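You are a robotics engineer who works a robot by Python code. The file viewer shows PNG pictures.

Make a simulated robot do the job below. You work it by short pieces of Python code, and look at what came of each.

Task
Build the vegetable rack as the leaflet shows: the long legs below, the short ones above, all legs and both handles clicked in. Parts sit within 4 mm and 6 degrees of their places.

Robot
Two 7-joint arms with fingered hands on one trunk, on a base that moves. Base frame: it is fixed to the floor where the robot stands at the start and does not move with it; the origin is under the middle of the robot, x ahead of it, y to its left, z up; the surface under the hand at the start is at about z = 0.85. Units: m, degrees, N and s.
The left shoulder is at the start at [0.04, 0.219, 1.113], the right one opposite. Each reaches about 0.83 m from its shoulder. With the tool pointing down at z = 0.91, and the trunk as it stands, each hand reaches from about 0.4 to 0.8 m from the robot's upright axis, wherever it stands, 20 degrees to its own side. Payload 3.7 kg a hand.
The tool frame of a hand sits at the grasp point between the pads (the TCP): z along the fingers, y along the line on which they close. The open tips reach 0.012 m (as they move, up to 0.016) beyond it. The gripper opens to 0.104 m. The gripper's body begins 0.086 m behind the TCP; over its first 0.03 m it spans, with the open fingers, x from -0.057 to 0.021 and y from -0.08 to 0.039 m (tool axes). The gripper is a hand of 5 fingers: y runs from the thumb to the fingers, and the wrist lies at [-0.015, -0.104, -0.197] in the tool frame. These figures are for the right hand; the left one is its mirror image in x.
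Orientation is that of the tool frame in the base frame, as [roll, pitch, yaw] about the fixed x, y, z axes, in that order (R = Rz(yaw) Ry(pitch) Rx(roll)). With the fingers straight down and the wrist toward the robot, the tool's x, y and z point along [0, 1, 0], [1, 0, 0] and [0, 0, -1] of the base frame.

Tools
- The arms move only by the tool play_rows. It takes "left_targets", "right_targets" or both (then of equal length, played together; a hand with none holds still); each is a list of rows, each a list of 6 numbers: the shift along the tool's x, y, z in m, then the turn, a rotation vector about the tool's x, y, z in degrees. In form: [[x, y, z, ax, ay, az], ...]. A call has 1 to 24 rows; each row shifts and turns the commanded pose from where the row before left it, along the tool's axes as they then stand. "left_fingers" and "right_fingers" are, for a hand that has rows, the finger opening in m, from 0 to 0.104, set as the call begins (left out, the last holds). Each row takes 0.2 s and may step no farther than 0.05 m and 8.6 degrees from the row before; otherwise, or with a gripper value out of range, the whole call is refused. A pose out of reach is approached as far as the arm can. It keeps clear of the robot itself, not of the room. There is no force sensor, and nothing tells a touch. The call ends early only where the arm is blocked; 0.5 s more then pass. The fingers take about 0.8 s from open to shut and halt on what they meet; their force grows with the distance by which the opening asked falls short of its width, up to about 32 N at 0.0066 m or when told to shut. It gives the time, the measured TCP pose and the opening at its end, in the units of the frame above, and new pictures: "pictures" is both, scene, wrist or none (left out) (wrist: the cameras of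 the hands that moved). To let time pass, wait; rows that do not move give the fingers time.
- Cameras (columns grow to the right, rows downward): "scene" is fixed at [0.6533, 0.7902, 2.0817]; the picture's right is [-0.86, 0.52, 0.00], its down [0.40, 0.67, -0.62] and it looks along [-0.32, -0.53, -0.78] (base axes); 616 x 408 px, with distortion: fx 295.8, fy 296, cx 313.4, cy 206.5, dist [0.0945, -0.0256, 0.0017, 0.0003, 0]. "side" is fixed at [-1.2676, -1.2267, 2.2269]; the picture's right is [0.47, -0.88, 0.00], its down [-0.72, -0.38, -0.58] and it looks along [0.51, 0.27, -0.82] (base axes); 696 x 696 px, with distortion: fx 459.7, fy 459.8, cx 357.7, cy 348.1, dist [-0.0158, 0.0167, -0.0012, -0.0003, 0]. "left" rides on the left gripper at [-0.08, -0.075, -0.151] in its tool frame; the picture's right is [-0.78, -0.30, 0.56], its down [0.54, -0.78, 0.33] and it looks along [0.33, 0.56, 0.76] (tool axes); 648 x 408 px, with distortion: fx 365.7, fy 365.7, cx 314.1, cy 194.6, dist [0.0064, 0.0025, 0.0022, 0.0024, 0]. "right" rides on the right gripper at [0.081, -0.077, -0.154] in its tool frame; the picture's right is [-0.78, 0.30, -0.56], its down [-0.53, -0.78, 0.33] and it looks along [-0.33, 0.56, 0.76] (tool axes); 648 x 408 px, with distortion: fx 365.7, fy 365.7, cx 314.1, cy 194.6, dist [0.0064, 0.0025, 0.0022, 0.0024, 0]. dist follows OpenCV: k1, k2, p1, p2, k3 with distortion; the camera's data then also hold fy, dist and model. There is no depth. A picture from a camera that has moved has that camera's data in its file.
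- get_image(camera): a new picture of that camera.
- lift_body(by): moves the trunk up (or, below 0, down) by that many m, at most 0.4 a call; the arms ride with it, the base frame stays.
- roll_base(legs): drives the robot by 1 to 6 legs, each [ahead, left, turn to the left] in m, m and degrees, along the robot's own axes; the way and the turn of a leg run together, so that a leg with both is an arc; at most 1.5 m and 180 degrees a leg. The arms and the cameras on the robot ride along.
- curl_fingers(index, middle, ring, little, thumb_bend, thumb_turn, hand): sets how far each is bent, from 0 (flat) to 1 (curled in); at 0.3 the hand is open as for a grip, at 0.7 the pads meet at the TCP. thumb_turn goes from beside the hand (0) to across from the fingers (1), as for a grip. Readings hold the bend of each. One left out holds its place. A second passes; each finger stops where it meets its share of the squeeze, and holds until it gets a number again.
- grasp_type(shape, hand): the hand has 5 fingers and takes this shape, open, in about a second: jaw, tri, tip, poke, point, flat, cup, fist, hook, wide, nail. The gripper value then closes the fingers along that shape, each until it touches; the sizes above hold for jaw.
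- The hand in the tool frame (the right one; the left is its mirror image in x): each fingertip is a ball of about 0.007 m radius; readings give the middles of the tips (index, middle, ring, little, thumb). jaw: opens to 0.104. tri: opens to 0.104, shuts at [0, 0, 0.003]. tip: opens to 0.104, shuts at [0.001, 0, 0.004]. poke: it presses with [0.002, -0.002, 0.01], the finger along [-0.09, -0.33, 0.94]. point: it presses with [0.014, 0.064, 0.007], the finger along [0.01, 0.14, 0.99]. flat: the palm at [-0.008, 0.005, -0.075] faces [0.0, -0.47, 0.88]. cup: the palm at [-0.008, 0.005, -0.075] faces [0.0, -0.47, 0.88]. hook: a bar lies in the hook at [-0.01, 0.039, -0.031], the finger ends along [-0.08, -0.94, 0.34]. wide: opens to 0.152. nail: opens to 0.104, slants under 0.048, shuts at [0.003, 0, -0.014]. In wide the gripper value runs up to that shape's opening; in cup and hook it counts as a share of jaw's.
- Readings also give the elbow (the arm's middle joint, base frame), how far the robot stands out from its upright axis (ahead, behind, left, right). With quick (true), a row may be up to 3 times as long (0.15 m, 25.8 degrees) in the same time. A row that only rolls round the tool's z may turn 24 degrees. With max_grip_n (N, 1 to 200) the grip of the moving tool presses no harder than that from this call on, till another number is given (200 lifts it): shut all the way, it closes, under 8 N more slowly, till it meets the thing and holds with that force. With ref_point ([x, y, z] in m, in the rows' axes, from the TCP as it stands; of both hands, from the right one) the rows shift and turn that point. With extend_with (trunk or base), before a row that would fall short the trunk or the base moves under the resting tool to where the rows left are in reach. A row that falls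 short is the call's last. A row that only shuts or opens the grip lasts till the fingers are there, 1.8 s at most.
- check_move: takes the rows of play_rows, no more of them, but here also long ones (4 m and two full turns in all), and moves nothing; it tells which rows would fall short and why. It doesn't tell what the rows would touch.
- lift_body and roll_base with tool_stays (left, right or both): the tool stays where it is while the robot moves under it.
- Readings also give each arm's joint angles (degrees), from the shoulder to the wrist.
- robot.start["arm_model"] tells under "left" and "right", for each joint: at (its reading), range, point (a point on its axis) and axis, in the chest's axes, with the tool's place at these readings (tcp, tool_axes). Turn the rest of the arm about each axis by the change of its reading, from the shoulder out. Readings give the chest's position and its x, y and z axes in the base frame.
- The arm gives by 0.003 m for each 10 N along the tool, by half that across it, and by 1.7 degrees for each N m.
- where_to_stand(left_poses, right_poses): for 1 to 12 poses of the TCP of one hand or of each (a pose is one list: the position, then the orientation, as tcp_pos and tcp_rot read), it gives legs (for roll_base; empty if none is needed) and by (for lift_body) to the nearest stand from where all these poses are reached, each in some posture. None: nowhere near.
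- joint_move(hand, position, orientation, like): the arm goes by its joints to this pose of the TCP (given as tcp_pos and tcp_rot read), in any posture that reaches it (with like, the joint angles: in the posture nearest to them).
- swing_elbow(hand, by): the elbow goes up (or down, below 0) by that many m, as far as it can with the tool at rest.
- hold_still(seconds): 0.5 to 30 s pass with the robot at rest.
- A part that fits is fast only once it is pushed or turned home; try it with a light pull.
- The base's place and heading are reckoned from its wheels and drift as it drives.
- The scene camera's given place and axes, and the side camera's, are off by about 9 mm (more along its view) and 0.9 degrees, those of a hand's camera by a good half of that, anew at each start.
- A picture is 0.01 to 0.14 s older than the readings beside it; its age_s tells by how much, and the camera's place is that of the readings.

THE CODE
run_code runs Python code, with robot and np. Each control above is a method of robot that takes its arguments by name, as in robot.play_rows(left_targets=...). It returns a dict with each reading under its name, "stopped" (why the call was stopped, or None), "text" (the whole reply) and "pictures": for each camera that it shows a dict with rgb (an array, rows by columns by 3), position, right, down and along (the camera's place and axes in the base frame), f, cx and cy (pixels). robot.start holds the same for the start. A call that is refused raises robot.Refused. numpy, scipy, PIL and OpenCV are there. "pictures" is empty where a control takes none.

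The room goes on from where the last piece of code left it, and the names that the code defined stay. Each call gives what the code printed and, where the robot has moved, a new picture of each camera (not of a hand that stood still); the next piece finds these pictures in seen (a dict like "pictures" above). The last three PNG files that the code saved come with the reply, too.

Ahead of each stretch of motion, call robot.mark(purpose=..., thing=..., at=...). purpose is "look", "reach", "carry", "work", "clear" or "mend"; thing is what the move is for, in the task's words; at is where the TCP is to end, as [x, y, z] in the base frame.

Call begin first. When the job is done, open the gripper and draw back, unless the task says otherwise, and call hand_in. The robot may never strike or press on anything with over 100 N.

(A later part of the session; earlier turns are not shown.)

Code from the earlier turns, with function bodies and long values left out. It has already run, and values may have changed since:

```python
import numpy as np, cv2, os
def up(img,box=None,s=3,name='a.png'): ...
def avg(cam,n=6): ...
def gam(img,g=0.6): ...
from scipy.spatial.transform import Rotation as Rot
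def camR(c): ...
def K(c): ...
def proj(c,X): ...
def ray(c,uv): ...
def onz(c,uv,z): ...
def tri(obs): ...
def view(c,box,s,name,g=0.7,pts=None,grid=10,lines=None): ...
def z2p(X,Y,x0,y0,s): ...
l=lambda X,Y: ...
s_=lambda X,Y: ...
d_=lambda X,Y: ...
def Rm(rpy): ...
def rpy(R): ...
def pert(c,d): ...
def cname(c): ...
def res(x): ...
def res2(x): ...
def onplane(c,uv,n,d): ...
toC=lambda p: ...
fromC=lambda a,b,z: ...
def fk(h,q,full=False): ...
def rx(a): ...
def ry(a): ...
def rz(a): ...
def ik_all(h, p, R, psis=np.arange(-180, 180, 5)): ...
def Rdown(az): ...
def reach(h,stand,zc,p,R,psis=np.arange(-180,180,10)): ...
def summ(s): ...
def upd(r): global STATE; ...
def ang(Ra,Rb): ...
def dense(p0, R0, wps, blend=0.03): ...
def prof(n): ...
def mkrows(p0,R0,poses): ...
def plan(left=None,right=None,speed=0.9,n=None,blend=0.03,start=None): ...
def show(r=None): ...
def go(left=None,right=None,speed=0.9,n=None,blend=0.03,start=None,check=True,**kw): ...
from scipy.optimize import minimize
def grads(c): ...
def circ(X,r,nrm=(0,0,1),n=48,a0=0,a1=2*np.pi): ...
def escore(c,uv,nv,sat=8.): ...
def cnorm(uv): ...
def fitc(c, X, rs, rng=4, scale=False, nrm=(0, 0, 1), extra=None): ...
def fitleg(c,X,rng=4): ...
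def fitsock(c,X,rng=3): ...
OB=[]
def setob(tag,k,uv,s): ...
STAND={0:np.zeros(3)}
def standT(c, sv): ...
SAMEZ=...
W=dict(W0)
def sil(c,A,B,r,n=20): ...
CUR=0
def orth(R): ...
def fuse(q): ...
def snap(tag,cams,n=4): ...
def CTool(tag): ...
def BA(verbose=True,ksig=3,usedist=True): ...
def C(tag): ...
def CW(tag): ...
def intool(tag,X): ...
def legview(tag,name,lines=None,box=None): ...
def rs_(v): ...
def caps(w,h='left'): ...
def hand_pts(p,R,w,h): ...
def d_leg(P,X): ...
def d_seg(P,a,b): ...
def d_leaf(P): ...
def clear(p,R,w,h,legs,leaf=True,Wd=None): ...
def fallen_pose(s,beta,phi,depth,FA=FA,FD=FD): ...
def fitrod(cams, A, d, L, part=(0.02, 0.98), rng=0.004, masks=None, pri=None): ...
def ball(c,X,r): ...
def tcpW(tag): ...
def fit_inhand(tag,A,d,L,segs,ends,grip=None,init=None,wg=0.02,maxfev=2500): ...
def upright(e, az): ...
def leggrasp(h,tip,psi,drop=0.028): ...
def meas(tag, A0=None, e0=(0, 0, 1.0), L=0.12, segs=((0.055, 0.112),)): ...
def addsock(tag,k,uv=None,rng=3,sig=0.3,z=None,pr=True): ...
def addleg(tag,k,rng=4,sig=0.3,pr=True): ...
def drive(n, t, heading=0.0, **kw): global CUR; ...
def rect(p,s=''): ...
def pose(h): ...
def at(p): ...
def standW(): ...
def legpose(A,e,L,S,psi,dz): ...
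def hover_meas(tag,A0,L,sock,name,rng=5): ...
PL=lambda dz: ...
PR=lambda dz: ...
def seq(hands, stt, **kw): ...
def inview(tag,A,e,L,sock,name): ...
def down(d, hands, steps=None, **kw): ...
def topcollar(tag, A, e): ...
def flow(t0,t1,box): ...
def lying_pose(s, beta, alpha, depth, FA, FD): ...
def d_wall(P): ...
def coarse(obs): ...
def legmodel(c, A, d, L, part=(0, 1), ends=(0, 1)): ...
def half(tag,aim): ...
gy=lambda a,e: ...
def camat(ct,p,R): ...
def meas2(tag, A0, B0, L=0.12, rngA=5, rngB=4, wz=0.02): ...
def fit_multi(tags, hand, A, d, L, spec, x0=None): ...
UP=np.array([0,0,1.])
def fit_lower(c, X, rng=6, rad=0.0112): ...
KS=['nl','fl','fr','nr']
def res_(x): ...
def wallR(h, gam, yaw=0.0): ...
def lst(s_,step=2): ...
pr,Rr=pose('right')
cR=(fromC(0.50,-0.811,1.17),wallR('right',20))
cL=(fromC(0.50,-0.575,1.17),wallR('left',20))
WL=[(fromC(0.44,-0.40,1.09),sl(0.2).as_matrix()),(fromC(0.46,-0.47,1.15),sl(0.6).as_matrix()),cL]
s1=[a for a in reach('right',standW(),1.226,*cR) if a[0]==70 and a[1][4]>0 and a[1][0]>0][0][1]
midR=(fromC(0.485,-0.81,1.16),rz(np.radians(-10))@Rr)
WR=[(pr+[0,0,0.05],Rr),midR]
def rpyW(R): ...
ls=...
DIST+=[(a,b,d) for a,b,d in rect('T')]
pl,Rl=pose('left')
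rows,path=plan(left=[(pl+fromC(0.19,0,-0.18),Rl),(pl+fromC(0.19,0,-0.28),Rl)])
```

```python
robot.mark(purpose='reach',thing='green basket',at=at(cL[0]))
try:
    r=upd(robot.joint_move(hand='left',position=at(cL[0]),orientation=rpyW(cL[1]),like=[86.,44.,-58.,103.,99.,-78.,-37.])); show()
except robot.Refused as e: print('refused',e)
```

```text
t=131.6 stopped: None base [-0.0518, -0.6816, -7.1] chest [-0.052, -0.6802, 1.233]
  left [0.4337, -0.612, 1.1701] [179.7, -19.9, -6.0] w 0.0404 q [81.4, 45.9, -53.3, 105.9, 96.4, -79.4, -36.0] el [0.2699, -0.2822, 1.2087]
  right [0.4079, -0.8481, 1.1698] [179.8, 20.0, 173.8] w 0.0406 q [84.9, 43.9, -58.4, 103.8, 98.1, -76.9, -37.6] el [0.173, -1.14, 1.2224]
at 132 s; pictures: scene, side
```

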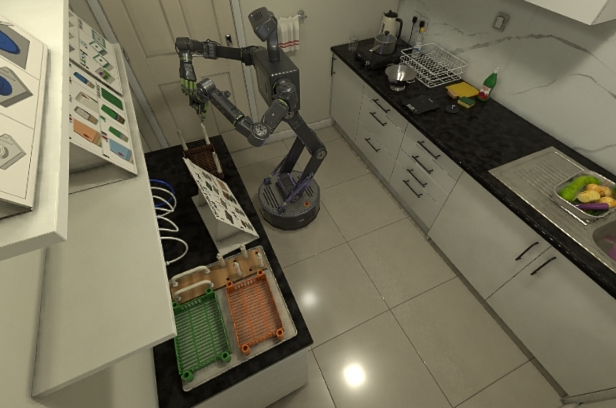

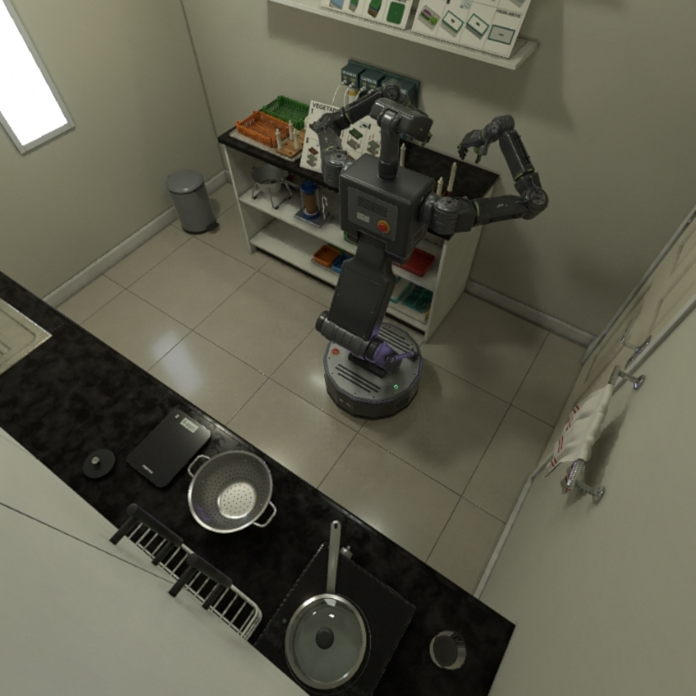

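```python
snap('59',['side','scene'],2)
c=CW('59_sd'); print([toC(onz(c,[uv],0)[0]).round(2) for uv in((85,292),(165,232),(120,265))])
view(c,(0,100,300,340),4,'a.png',grid=20,pts=[(85,292),(165,232),(120,265)])
```

```text
[array([-0.44,  1.2 ,  0.  ]), array([0.25, 1.2 , 0.  ]), array([-0.15,  1.21,  0.  ])]
at 132 s; pictures: a.png
```

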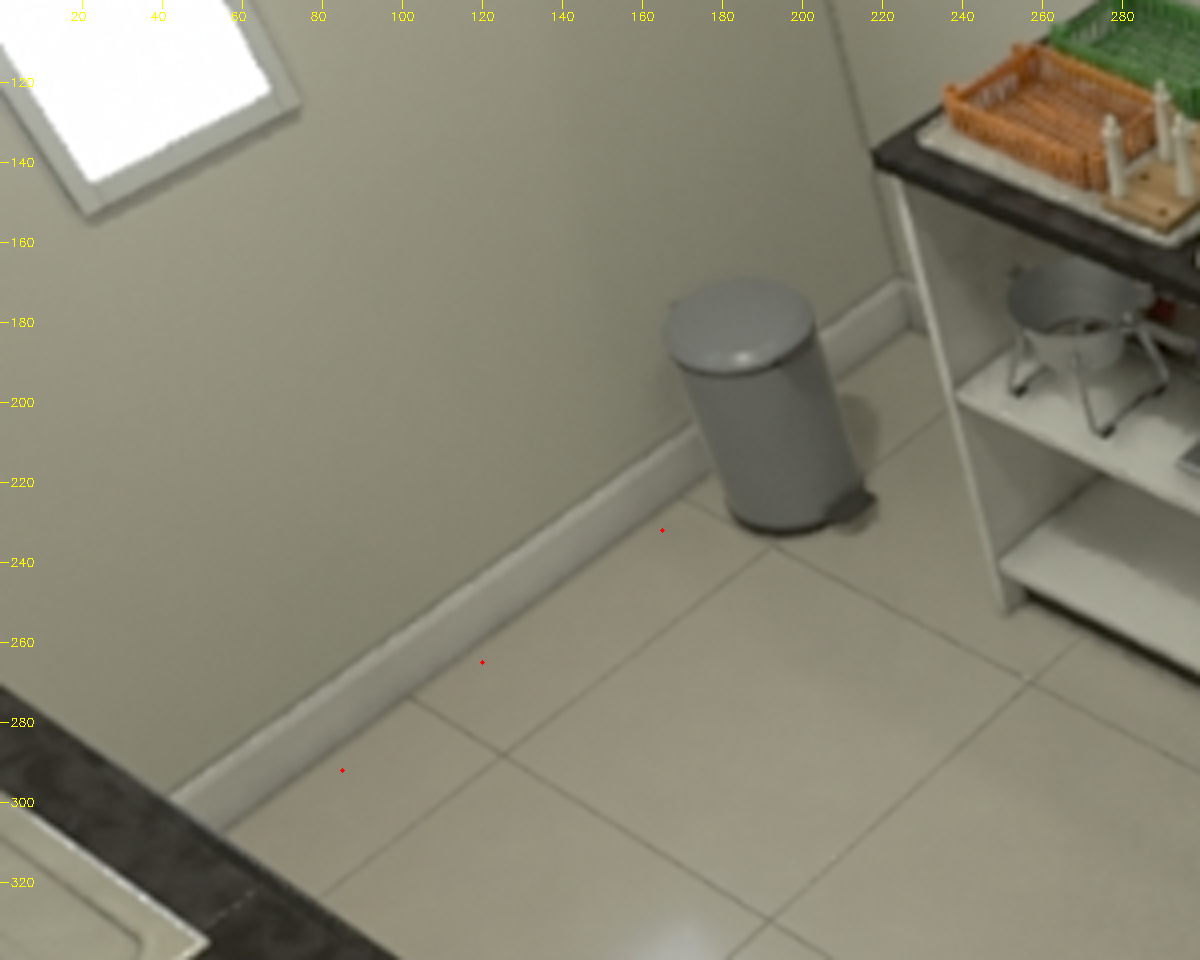

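```python
robot.mark(purpose='reach',thing='green basket',at=at(fromC(0.78,0.237,0.89)))
r=drive(0.112,0.378); 
r=upd(robot.grasp_type(shape='tri',hand='right')); show()
snap('60',['left','right','scene','side'],3)
W['G_nl']=W['G_nr']+W['G_fl']-W['G_fr']
for tg,nm in(('60_r','a.png'),('60_l','b.png')):
    c=CW(tg); ks=['G_nr','G_fr','G_fl','G_nl','O_fr3','O_fl3','O_nl3','O_nr3']
    view(c,(0,0,648,408),2,nm,grid=50,lines=[proj(c,circ(W[k],0.0125,UP)) for k in ks],g=0.6)
    print(tg,{k:proj(c,W[k])[0].round() for k in ks})
```

```text
drove [0.077 1.072] 1.1 now [0.106 0.349 0.   ] -6.7 None
t=138.7 stopped: None base [0.1439, 0.3354, -6.7] chest [0.1467, 0.3361, 1.2317]
  left [0.6328, 0.408, 1.1709] [180.0, -20.0, -5.5] w 0.0404 q [81.5, 45.8, -53.4, 106.0, 96.2, -79.6, -36.0] el [0.4639, 0.7394, 1.2124]
  right [0.6102, 0.1726, 1.1695] [179.8, 19.9, 174.3] w 0.0963 q [85.0, 43.9, -58.4, 103.8, 98.1, -76.8, -37.6] el [0.3718, -0.1187, 1.2234]
60_r {'G_nr': array([191., 324.]), 'G_fr': array([261., 364.]), 'G_fl': array([316., 210.]), 'G_nl': array([272., 161.]), 'O_fr3': array([139., 283.]), 'O_fl3': array([245., 125.]), 'O_nl3': array([181.,  48.]), 'O_nr3': array([ 19., 204.])}
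60_l {'G_nr': array([368., 164.]), 'G_fr': array([322., 213.]), 'G_fl': array([380., 372.]), 'G_nl': array([453., 335.]), 'O_fr3': array([407., 130.]), 'O_fl3': array([511., 317.]), 'O_nl3': array([657., 256.]), 'O_nr3': array([486.,  54.])}
at 140 s; pictures: scene, right, left, side, a.png, b.png
```

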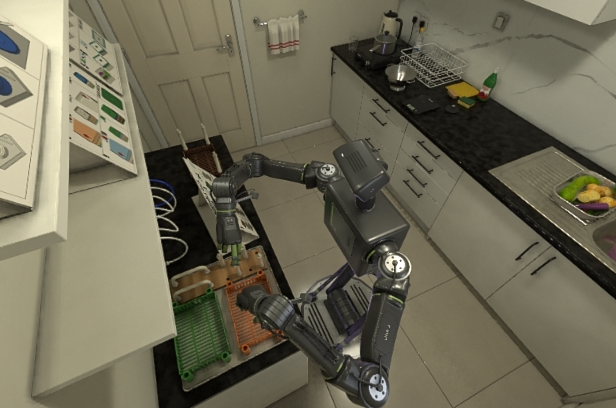

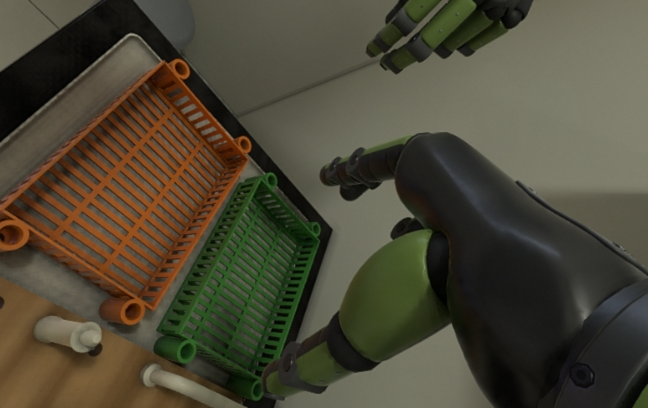

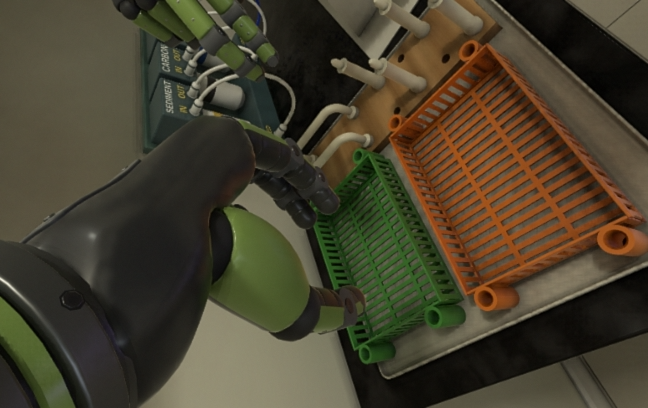

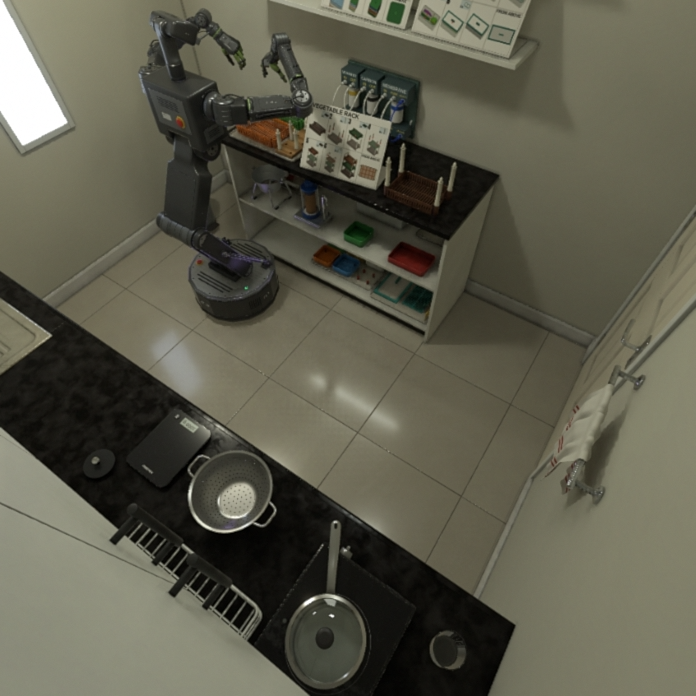

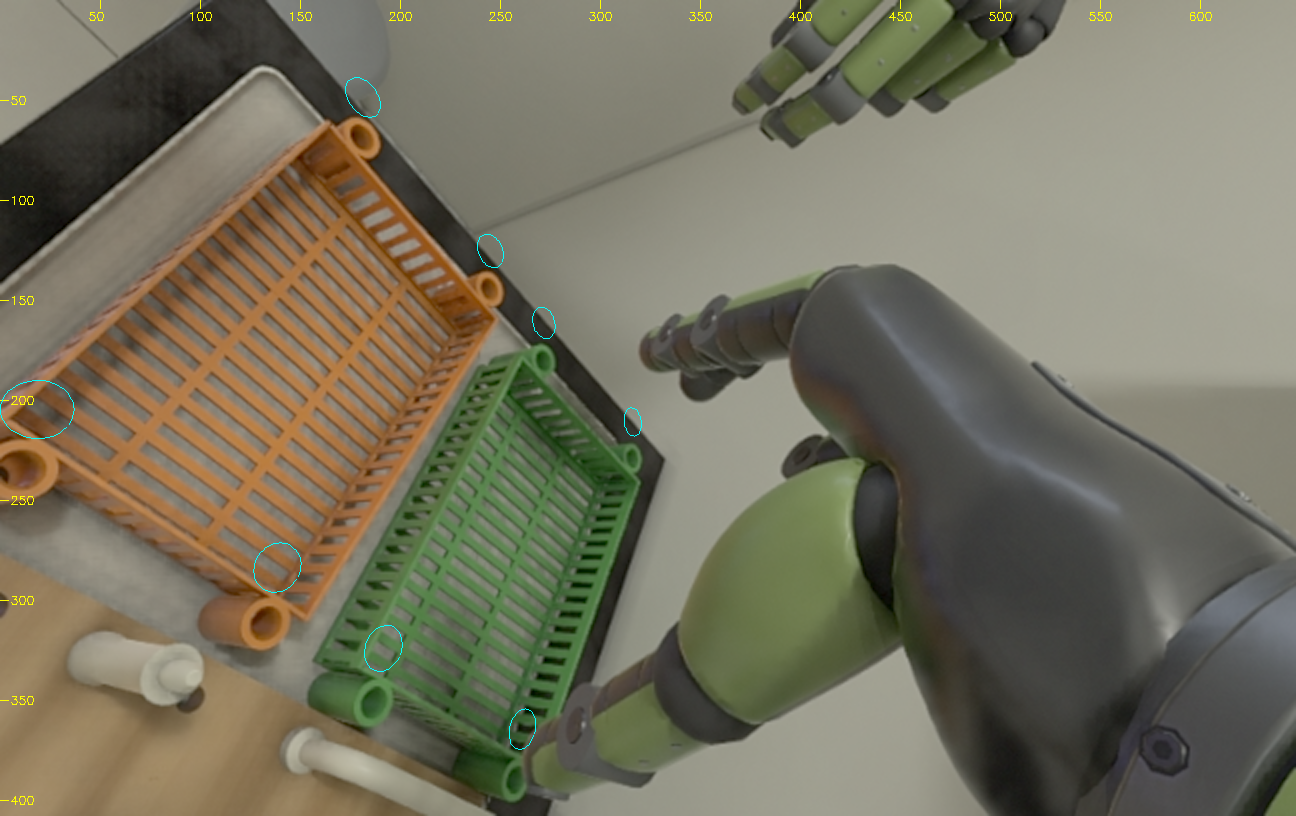

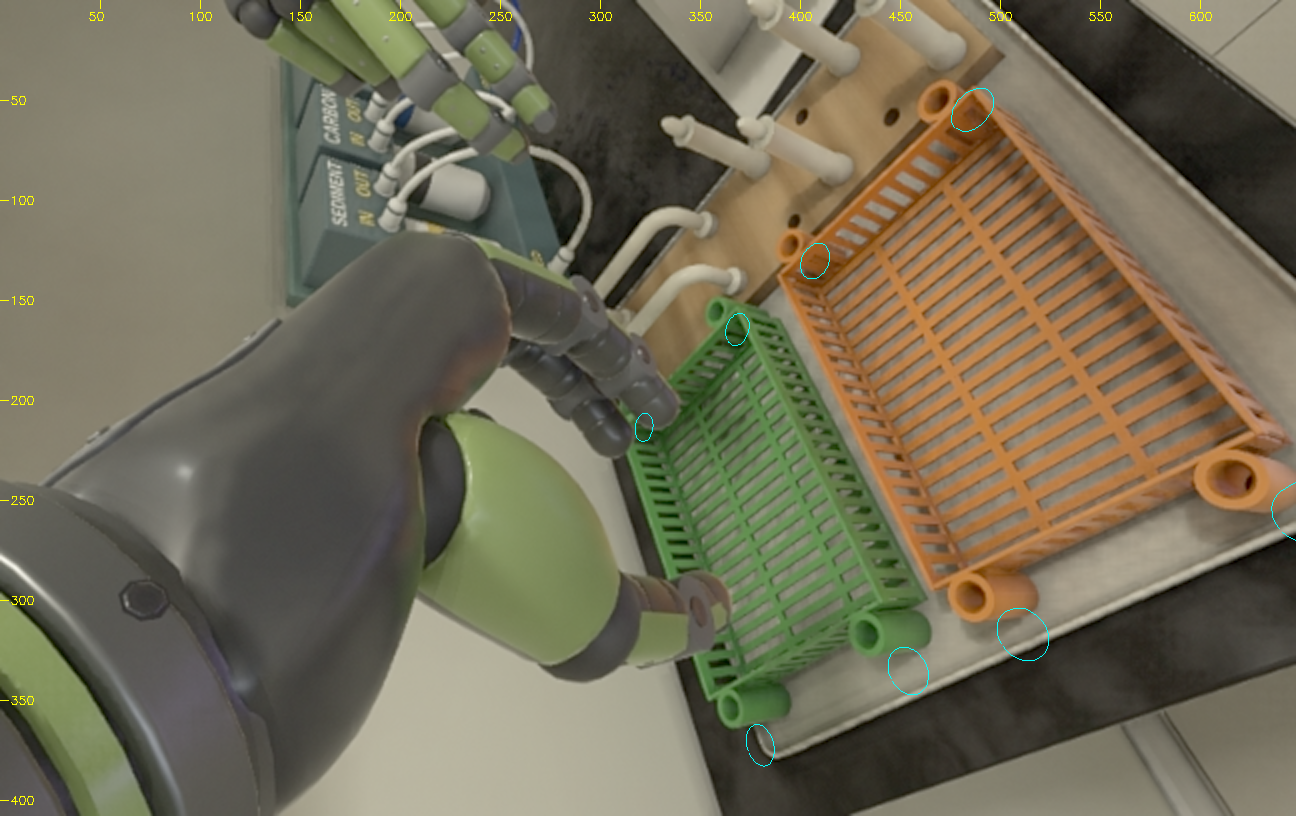

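```python
ob=[('60_r','G_nr',(186,351)),('60_r','G_fr',(256,389)),('60_r','G_fl',(315,229)),('60_r','O_fr3',(132.5,311)),('60_r','O_fl3',(244,144)),('60_r','O_nl3',(180,69)),
('60_l','G_nr',(358.5,156)),('60_l','G_fl',(366,354)),('60_l','O_fr3',(396,122)),('60_l','O_fl3',(486,298)),('60_l','O_nl3',(615,239)),('60_l','O_nr3',(469,50))]
coarse(ob)
L_={'60_l':[],'60_r':[]}
for tg,k,uv in ob+[('60_r','G_nl',0),('60_l','G_nl',0)]: L_[tg]+=addsock(tg,k,rng=3)
L_['60_r']+=addleg('60_r','B3',rng=3); L_['60_l']+=addleg('60_l','B3',rng=3)+addleg('60_l','A4',rng=3)
SAMEZ[2].append('G_nl'); DIST+=[d for d in rect('G_') if not any({d[0],d[1]}=={a,b} for a,b,_ in DIST)]
_=BA(ksig=5); print({k:toC(W[k]).round(4) for k in('G_nr','G_fr','G_fl','G_nl','O_nr3','O_fr3','O_fl3','O_nl3')},toC(np.r_[standW()[:2],0]),standW()[2])
def basket_frame(p,s=''):
    nl,fl,fr,nr=[W[p+k+s] for k in('nl','fl','fr','nr')]; c=(nl+fl+fr+nr)/4
    u=(nl+fl-nr-fr); v=(fl+fr-nl-nr); a=np.arctan2(u[1],u[0])-np.pi/2; b=np.arctan2(v[1],v[0]); return c,(0.8*a+0.2*b)
def bk_lines(c,cen,R,top=0.0,H=0.049,hw=0.1182,hl=0.0825):
    out=[]
    for z in(top,-H):
        for d in(-0.0015,0.0015) if z==top else (0.0015,):
            P=np.array([[1,1],[1,-1],[-1,-1],[-1,1],[1,1]])*[hl+d-0.0015,hw+d]; P=np.c_[P,np.full(5,z)]
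            Q=np.vstack([np.linspace(P[i],P[i+1],8) for i in range(4)]); out.append(proj(c,cen+Q@R.T))
    return out
cG,aG=basket_frame('G_'); print(toC(cG),np.degrees(aG)+6.4)
view(CW('60_r'),(140,160,340,408),4,'a.png',grid=20,lines=L_['60_r']+bk_lines(CW('60_r'),cG,rz(aG)),g=0.6)
view(CW('60_l'),(300,130,500,380),4,'b.png',grid=20,lines=L_['60_l']+bk_lines(CW('60_l'),cG,rz(aG)),g=0.6)
```

```text
stand [-0.0036  0.0073  0.0081] 0.47 rms 0.6
60_r G_nr [0.6 0.3] 1.79
60_r G_fr [-0.2  0.5] 1.85
60_r G_fl [0.3 0.2] 1.88
60_r O_fr3 [0.9 0.3] 1.96
60_r O_fl3 [0.4 0.2] 2.21
60_r O_nl3 [0.6 0.4] 2.29
60_l G_nr [-0.6  0.1] 1.7
60_l G_fl [-0.6  0.4] 1.98
60_l O_fr3 [-0.4  0. ] 1.83
60_l O_fl3 [-0.6 -0.2] 1.93
60_l O_nl3 [-0.5 -0.4] 1.92
60_l O_nr3 [-0.6  0.1] 2.0
60_r G_nl [0.5 0.4] 1.95
60_l G_nl [-0.7  0.2] 1.67
60_r B3 [1.4 0.7] 1.8
60_l B3 [-2.3 -1.5] 1.68
60_l A4 [-0.5  0.2] 1.99
left [ -5.    4.4 -16.2] [-0.2  -0.53 -0.22] +- [0.4 0.3 0.4] [0.05 0.06 0.07]
right [ -2.   -1.1 -13.1] [0.15 0.28 0.19] +- [0.5 0.4 0.5] [0.07 0.07 0.08]
0_r 3 rms 0.48 worst br_nl [-0.9 -0.8] pose noise [ 0. -0.  0.] [-0.01 -0.    0.01]
60_r 8 rms 0.14 worst G_fr [ 0.4 -0.3] pose noise [-0.3  0.  -0.1] [-0.01 -0.02  0.04]
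60_l 9 rms 0.47 worst B3 [1.5 1.3] pose noise [ 0.3  0.  -0.5] [ 0.04 -0.    0.01]
{'G_nr': array([0.7155, 0.2243, 0.9061]), 'G_fr': array([0.8454, 0.2243, 0.9062]), 'G_fl': array([0.845 , 0.4864, 0.9062]), 'G_nl': array([0.715 , 0.4862, 0.9063]), 'O_nr3': array([0.5041, 0.2377, 0.9061]), 'O_fr3': array([0.6338, 0.2324, 0.9063]), 'O_fl3': array([0.6445, 0.4942, 0.9063]), 'O_nl3': array([0.5147, 0.4996, 0.9061])} [0.1006 0.3569 0.    ] -6.299899696683502
[0.7802 0.3553 0.9062] 0.08077403955144735
at 140 s; pictures: a.png, b.png
```

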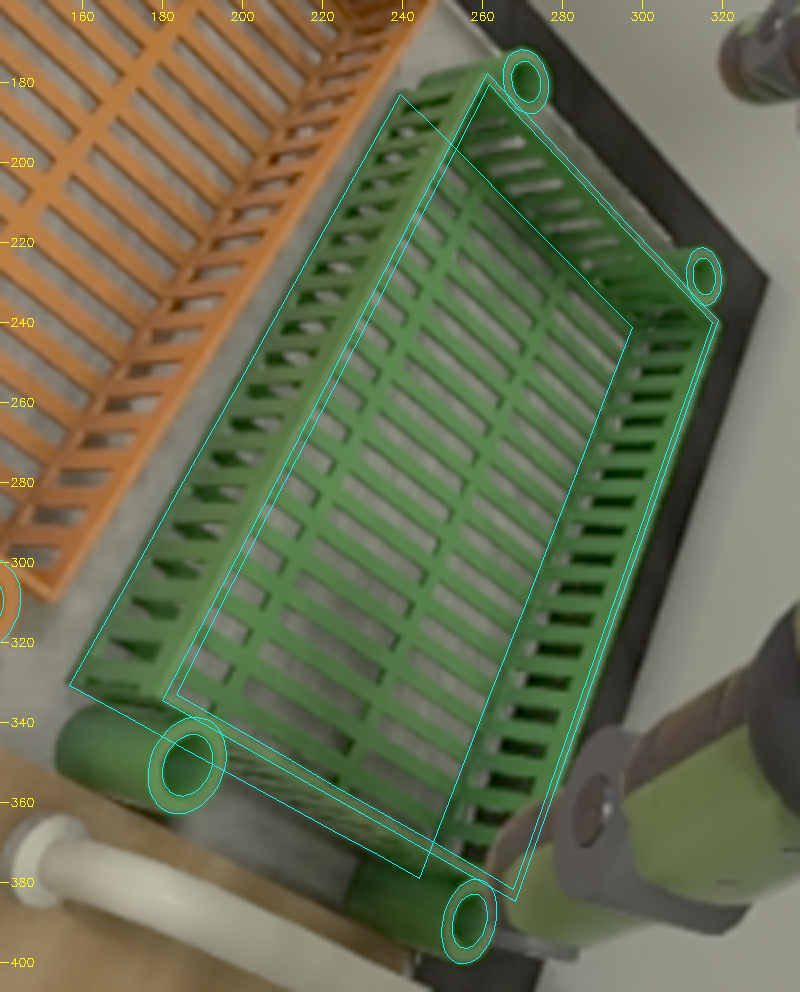

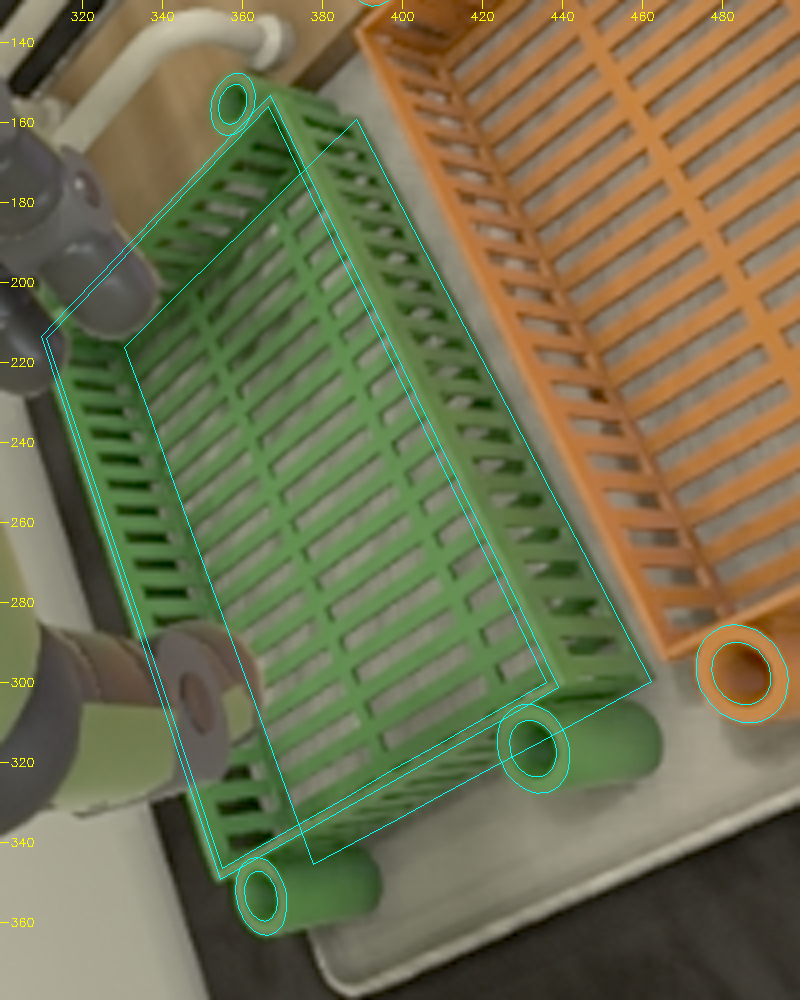

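```python
OB[:]=[o for o in OB if not(o[0]=='60_l' and o[1]=='B3')]
def handle_axis(n_,f_,H,rc,N=10):
    u=(f_-n_); L=np.linalg.norm(u); u=u/L; P=[np.array([0,z]) for z in np.linspace(0.004,H-rc,4)[:-1]]
    P+=[np.array([rc-rc*np.cos(a),H-rc+rc*np.sin(a)]) for a in np.linspace(0,np.pi/2,N)]
    P+=[np.array([x,H]) for x in np.linspace(rc,L/2,6)[1:]]
    P=P+[np.array([L-p[0],p[1]]) for p in P[-2::-1]]
    return np.array([n_+u*p[0]+UP*p[1] for p in P])
def tube(c,P,r):
    T=np.gradient(P,axis=0); V=P-c['position']; S_=np.cross(T,V); S_/=np.linalg.norm(S_,axis=1)[:,None]
    return [proj(c,P+S_*r),proj(c,P-S_*r)]
def lnorm(U):
    T=np.gradient(U,axis=0); T/=np.linalg.norm(T,axis=1)[:,None]+1e-9; return np.c_[-T[:,1],T[:,0]]
def hsc(x):
    s=0
    for tg,hs in(('44_r','AB'),('45_r','B')):
        c=CWs[tg]
        for h in hs:
            P=handle_axis(W['h%s_n'%h],W['h%s_f'%h],x[0]*0.001,x[1]*0.001)
            for U in tube(c,P,x[2]*0.001): s+=escore(c,U[:30],lnorm(U)[:30]).mean()
    return -s
CWs={t:CW(t) for t in('44_r','45_r')}
b=min((hsc([H,rc,r_]),H,rc,r_) for H in range(25,60,2) for rc in(15,20,25) for r_ in(5,6,7) if rc<H-4); print(b)
o=minimize(hsc,np.array(b[1:],float),method='Nelder-Mead'); print(o.x,o.fun); HH,HRC,HR=o.x*0.001
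for tg,box,sc_,nm in(('44_r',(180,40,350,220),6,'a.png'),('60_l',(280,80,400,190),8,'b.png')):
    c=CW(tg); ls=[]
    for h in 'AB': ls+=tube(c,handle_axis(W['h%s_n'%h],W['h%s_f'%h],HH,HRC),HR)+[proj(c,circ(W['h%s_%s'%(h,e)],0.011,UP)) for e in 'nf']
    view(c,box,sc_,nm,grid=20,lines=ls,g=0.6)
```

```text
(np.float64(-10.635253414647805), 43, 15, 7)
[42.031  15.3397  7.1373] -10.685037732482206
at 140 s; pictures: a.png, b.png
```

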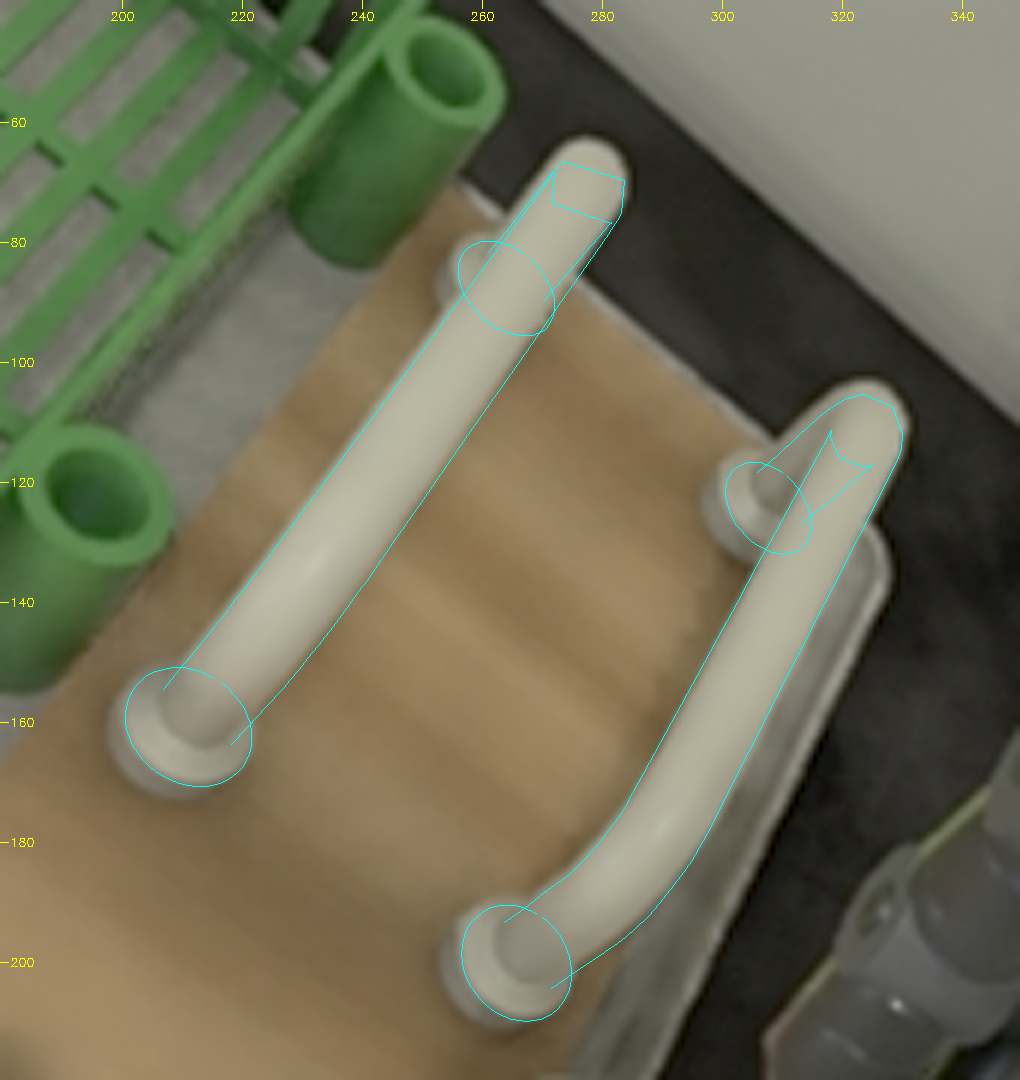

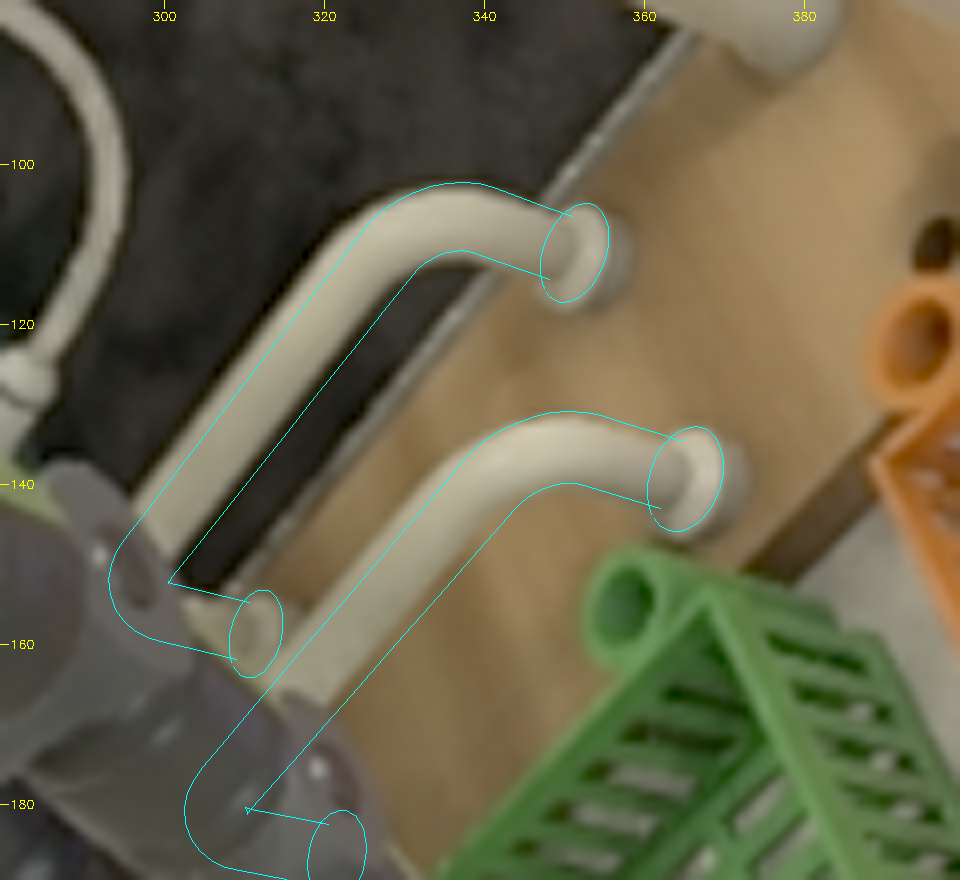

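```python
CWs['60_l']=CW('60_l')
def hsc(x):
    s=0
    for tg,hs,n_,w_ in(('44_r','AB',32,1),('45_r','B',30,1),('60_l','AB',17,2)):
        c=CWs[tg]
        for h in hs:
            P=handle_axis(W['h%s_n'%h],W['h%s_f'%h],x[0]*0.001,x[1]*0.001)
            for U in tube(c,P,x[2]*0.001): s+=w_*escore(c,U[:n_],lnorm(U)[:n_]).mean()
    return -s
b=min((hsc([H,rc,r_]),H,rc,r_) for H in range(40,50,1) for rc in(15,18,21,25) for r_ in(6.5,7)); o=minimize(hsc,np.array(b[1:],float),method='Nelder-Mead'); print(o.x,o.fun); HH,HRC,HR=o.x*0.001
for tg,nm in(('45_r','a.png'),('46_r','b.png')):
    c=CTool(tg); ls=[]
    for z in np.arange(-0.10,0.011,0.01): ls.append(proj(c,np.array([[0,y,z] for y in np.linspace(-0.06,0,7)])))
    for y in np.arange(-0.06,0.001,0.01): ls.append(proj(c,np.array([[0,y,z] for z in np.linspace(-0.1,0.01,12)])))
    view(c,(270,200,500,408),5,nm,grid=20,lines=ls,g=0.6)
    print(tg,proj(c,np.array([[0,0,0],[0,-0.03,0],[0,-0.03,-0.05],[0,-0.05,-0.05]])).round())
```

```text
[46.0639 22.0746  7.1233] -27.404069917801742
45_r [[316. 262.]
 [299. 314.]
 [366. 303.]
 [354. 355.]]
46_r [[316. 262.]
 [299. 314.]
 [366. 303.]
 [354. 355.]]
at 140 s; pictures: a.png, b.png
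```

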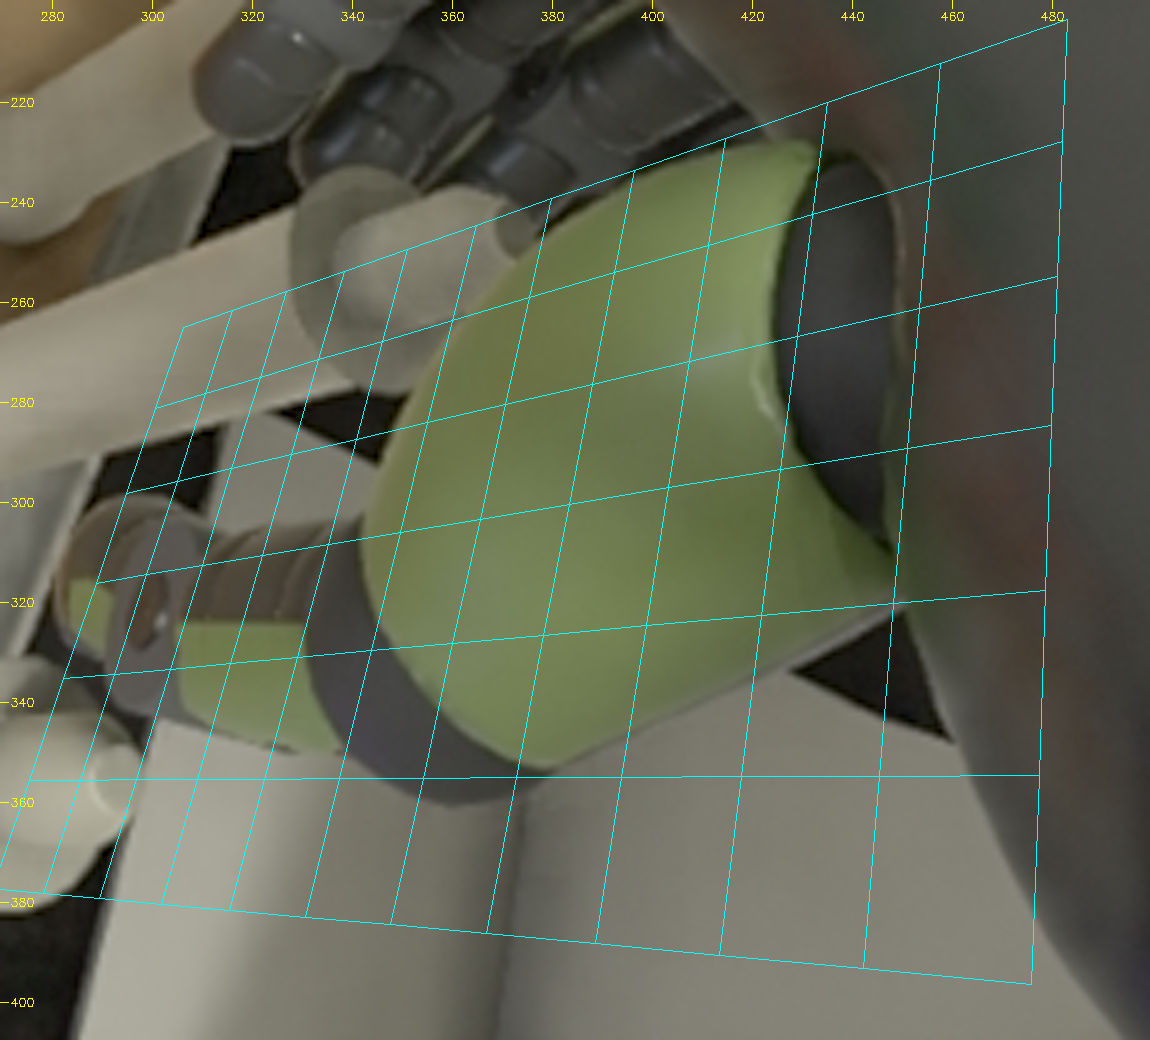

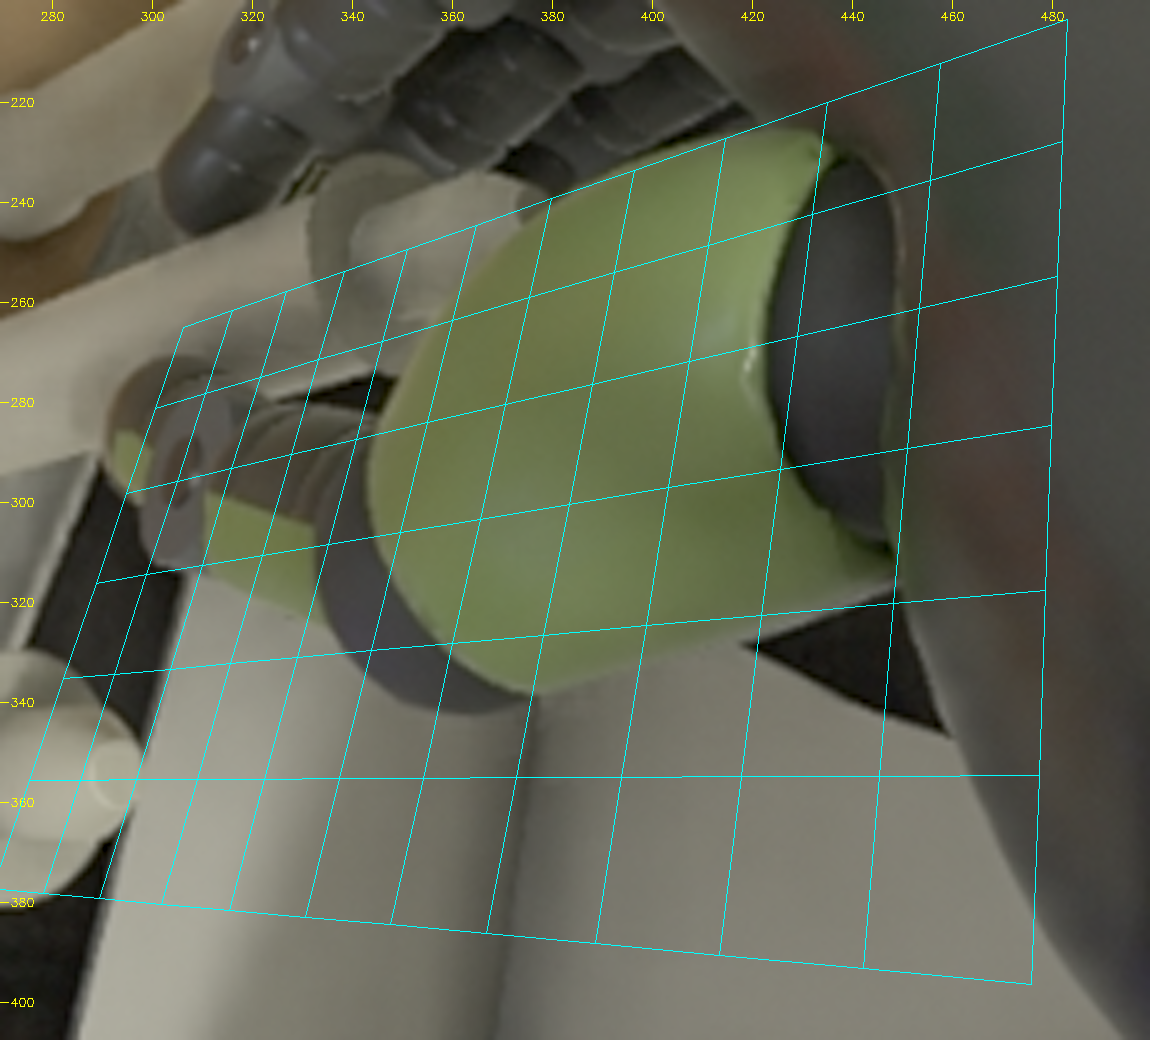

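```python
def caps(w,h='left',shape='tri'):
    yt=w/2+0.008; out=[]
    for x0,x1,z0,nm_ in((-0.0085,-0.010,0.004,'i'),(0.0085,0.010,0.004,'m')):
        T=np.array([x0,yt,z0]); D_=np.array([x0+(x1-x0)*.2,yt+0.007,z0-0.015]); Pp=np.array([(x0+x1)/2,0.0245+0.66*yt,-0.033]); M=np.array([x1,0.026,-0.075])
        out+=[(nm_,T,D_,0.007),(nm_,D_,Pp,0.008),(nm_,Pp,M,0.009),('p'+nm_,M,np.array([x1*0.8+0.003,-0.03,-0.12]),0.012)]
    for x0,x1,z0,nm_ in((0.025,0.030,-0.055,'r'),(0.0375,0.049,-0.061,'l')):
        T=np.array([x0,-0.007,z0]); D_=np.array([x0+0.001,-0.003,z0+0.016]); Pp=np.array([(x0+x1)/2,0.022,z0+0.022]); M=np.array([x1,0.026,-0.075])
        out+=[(nm_,T,D_,0.007),(nm_,D_,Pp,0.008),(nm_,Pp,M,0.009),('p'+nm_,M,np.array([x1*0.8+0.003,-0.03,-0.12]),0.012)]
    a=np.array([0,-yt,0.003]); b=np.array([0,-(0.8*yt+0.0126),-0.02]); c=np.array([0,-(0.45*yt+0.0256),-0.047]); d=np.array([0,-0.027,-0.085])
    out+=[('t',a,b,0.0085),('t',b,c,0.0095),('tm',c,(c+d)/2,0.0135),('tm',(c+d)/2,d,0.017)]
    out+=[('wrist',np.array([0.015,-0.045,-0.12]),np.array([0.015,-0.104,-0.197]),0.04),('cam',np.array([-0.08,-0.075,-0.151]),np.array([-0.085,-0.085,-0.165]),0.025)]
    if h=='right': out=[(n_,a*[-1,1,1],b*[-1,1,1],r_) for n_,a,b,r_ in out]
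    return out
def d_handle(P,k):
    Ax=handle_axis(W['h%s_n'%k],W['h%s_f'%k],HH,HRC); Ax=np.vstack([np.linspace(Ax[i],Ax[i+1],4) for i in range(len(Ax)-1)])
    return np.linalg.norm(P[:,None]-Ax[None],axis=2).min(1)-HR
def clear_h(p,R,w,h,ks='AB'):
    N,P,Rr=hand_pts(p,R,w,h); return {k:'%.0f%s'%((d_handle(P,k)-Rr).min()*1000,N[(d_handle(P,k)-Rr).argmin()]) for k in ks}
def wallpose(h,cen,a,gam=20,beta=15,depth=0.013):
    # cen: middle of the basket's top, a: its yaw in the world
    sg=1 if h=='left' else -1; R=Rdown(-90*sg)
    R=rz(a)@ry(np.radians(-gam))@rx(np.radians(sg*beta))@R
    return cen+rz(a)@np.array([0,sg*0.1182,-depth]),R
for beta in(0,10,15,20):
    p,R=wallpose('right',cG,aG,20,beta); print(beta,toC(-R[:,2]).round(2),clear_h(p,R,0.022,'right'),clear(p,R,0.022,'right',['A4','B3']),summ(reach('right',standW(),1.23,p,R)),summ(reach('left',standW(),1.23,*wallpose('left',cG,aG,20,beta))))
for gam in(22,24,26):
    p,R=wallpose('right',cG,aG,gam,15); print(gam,clear_h(p,R,0.022,'right'),clear(p,R,0.022,'right',['A4','B3']),summ(reach('right',standW(),1.23,p,R)))
```

```text
0 [-0.34 -0.    0.94] {'A': '62tm', 'B': '-5tm'} {'A4': '24cam', 'B3': '51cam', 'leaf': '113cam'} psi0 m22 q[  65    1    0   24   39  -73 -104] psi0 m21 q[  65    0    0   23   39  -73 -104]
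10 [-0.34  0.17  0.93] {'A': '72tm', 'B': '5tm'} {'A4': '51cam', 'B3': '47cam', 'leaf': '131cam'} psi40 m30 q[ 66   7 -40  32  63 -66 -86] psi40 m29 q[ 66   6 -40  31  63 -66 -86]
15 [-0.33  0.26  0.91] {'A': '77tm', 'B': '9t'} {'A4': '65cam', 'B3': '49cam', 'leaf': '143cam'} psi60 m31 q[ 70   9 -61  33  74 -62 -79] psi60 m31 q[ 70   9 -61  33  74 -61 -79]
20 [-0.32  0.34  0.88] {'A': '81t', 'B': '12t'} {'A4': '79cam', 'B3': '53cam', 'leaf': '156cam'} psi70 m31 q[ 73   9 -71  33  77 -60 -73] psi70 m30 q[ 73   8 -71  32  77 -60 -73]
22 {'A': '76tm', 'B': '9t'} {'A4': '63cam', 'B3': '42cam', 'leaf': '140wrist'} psi80 m36 q[ 74  13 -81  38  90 -53 -75]
24 {'A': '76tm', 'B': '9t'} {'A4': '60cam', 'B3': '36cam', 'leaf': '136wrist'} psi90 m39 q[ 77  16 -91  42  97 -48 -73]
26 {'A': '76tm', 'B': '8tm'} {'A4': '58cam', 'B3': '29cam', 'leaf': '132wrist'} psi90 m40 q[ 77  17 -91  46  94 -45 -71]
at 140 s; pictures: none, as the robot has not moved
```

```python
GAM,BETA=24,15
gp={h:wallpose(h,cG,aG,GAM,BETA) for h in('left','right')}
aim={h:(gp[h][0]+[0,0,0.04],gp[h][1]) for h in gp}
WP={h:[(gp[h][0]+fromC(-0.02,0,0.10),gp[h][1]),aim[h]] for h in gp}
rows,path=plan(left=WP['left'],right=WP['right'],speed=0.8)
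for q,Q in path['right']: print(toC(q).round(3),clear_h(q,Q,0.03,'right','B'),clear(q,Q,0.03,'right',['A4','B3']))
robot.mark(purpose='reach',thing='green basket',at=at(gp['right'][0]))
r=go(left=WP['left'],right=WP['right'],speed=0.8,left_fingers=0.022,right_fingers=0.022,max_grip_n=200); show()
snap('61',['left','right'],3)
for tg,nm in(('61_r','a.png'),('61_l','b.png')):
    c=CW(tg); view(c,(0,0,648,408),2,nm,grid=50,lines=[proj(c,circ(W['G_'+k],0.0125,UP)) for k in KS]+bk_lines(c,cG,rz(aG)),g=0.6)
    print(tg,{k:proj(c,W['G_'+k])[0].round() for k in KS})
```

```text
[0.592 0.25  1.16 ] {'B': '249t'} {'A4': '201t', 'B3': '173t', 'leaf': '171t'}
[0.613 0.248 1.14 ] {'B': '223t'} {'A4': '181t', 'B3': '155t', 'leaf': '164t'}
[0.64  0.246 1.113] {'B': '188t'} {'A4': '157t', 'B3': '137t', 'leaf': '158tm'}
[0.667 0.244 1.086] {'B': '154t'} {'A4': '139t', 'B3': '127t', 'leaf': '149cam'}
[0.694 0.242 1.059] {'B': '122t'} {'A4': '128t', 'B3': '127t', 'leaf': '134cam'}
[0.721 0.24  1.032] {'B': '93t'} {'A4': '127t', 'B3': '136t', 'leaf': '124cam'}
[0.748 0.238 1.005] {'B': '67t'} {'A4': '133t', 'B3': '121cam', 'leaf': '121cam'}
[0.767 0.237 0.973] {'B': '38t'} {'A4': '113cam', 'B3': '94cam', 'leaf': '123cam'}
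[0.776 0.237 0.946] {'B': '16t'} {'A4': '91cam', 'B3': '73cam', 'leaf': '129cam'}
[0.78  0.237 0.933] {'B': '9t'} {'A4': '82cam', 'B3': '65cam', 'leaf': '132cam'}
left rows 10 err mm [-1.9 -0.5  0.6] deg 0.14
right rows 10 err mm [ 1.   2.7 -0.3] deg 0.38
t=143.1 stopped: None base [0.1439, 0.3354, -6.7] chest [0.1481, 0.337, 1.2319]
  left [0.8305, 0.3703, 0.9338] [-165.1, -23.9, -6.7] w 0.0221 q [71.8, 16.9, -67.9, 50.6, 75.1, -60.1, -67.1] el [0.5105, 0.5897, 1.1418]
  right [0.8057, 0.1387, 0.9329] [-165.1, 24.1, 173.6] w 0.0202 q [73.4, 17.5, -71.3, 49.3, 78.9, -58.7, -68.5] el [0.443, 0.0036, 1.1517]
61_r {'nl': array([389., -97.]), 'fl': array([441.,  51.]), 'fr': array([325., 313.]), 'nr': array([185., 220.])}
61_l {'nl': array([454., 205.]), 'fl': array([312., 300.]), 'fr': array([196.,  42.]), 'nr': array([ 251., -107.])}
at 143 s; pictures: scene, right, left, side, a.png, b.png
```

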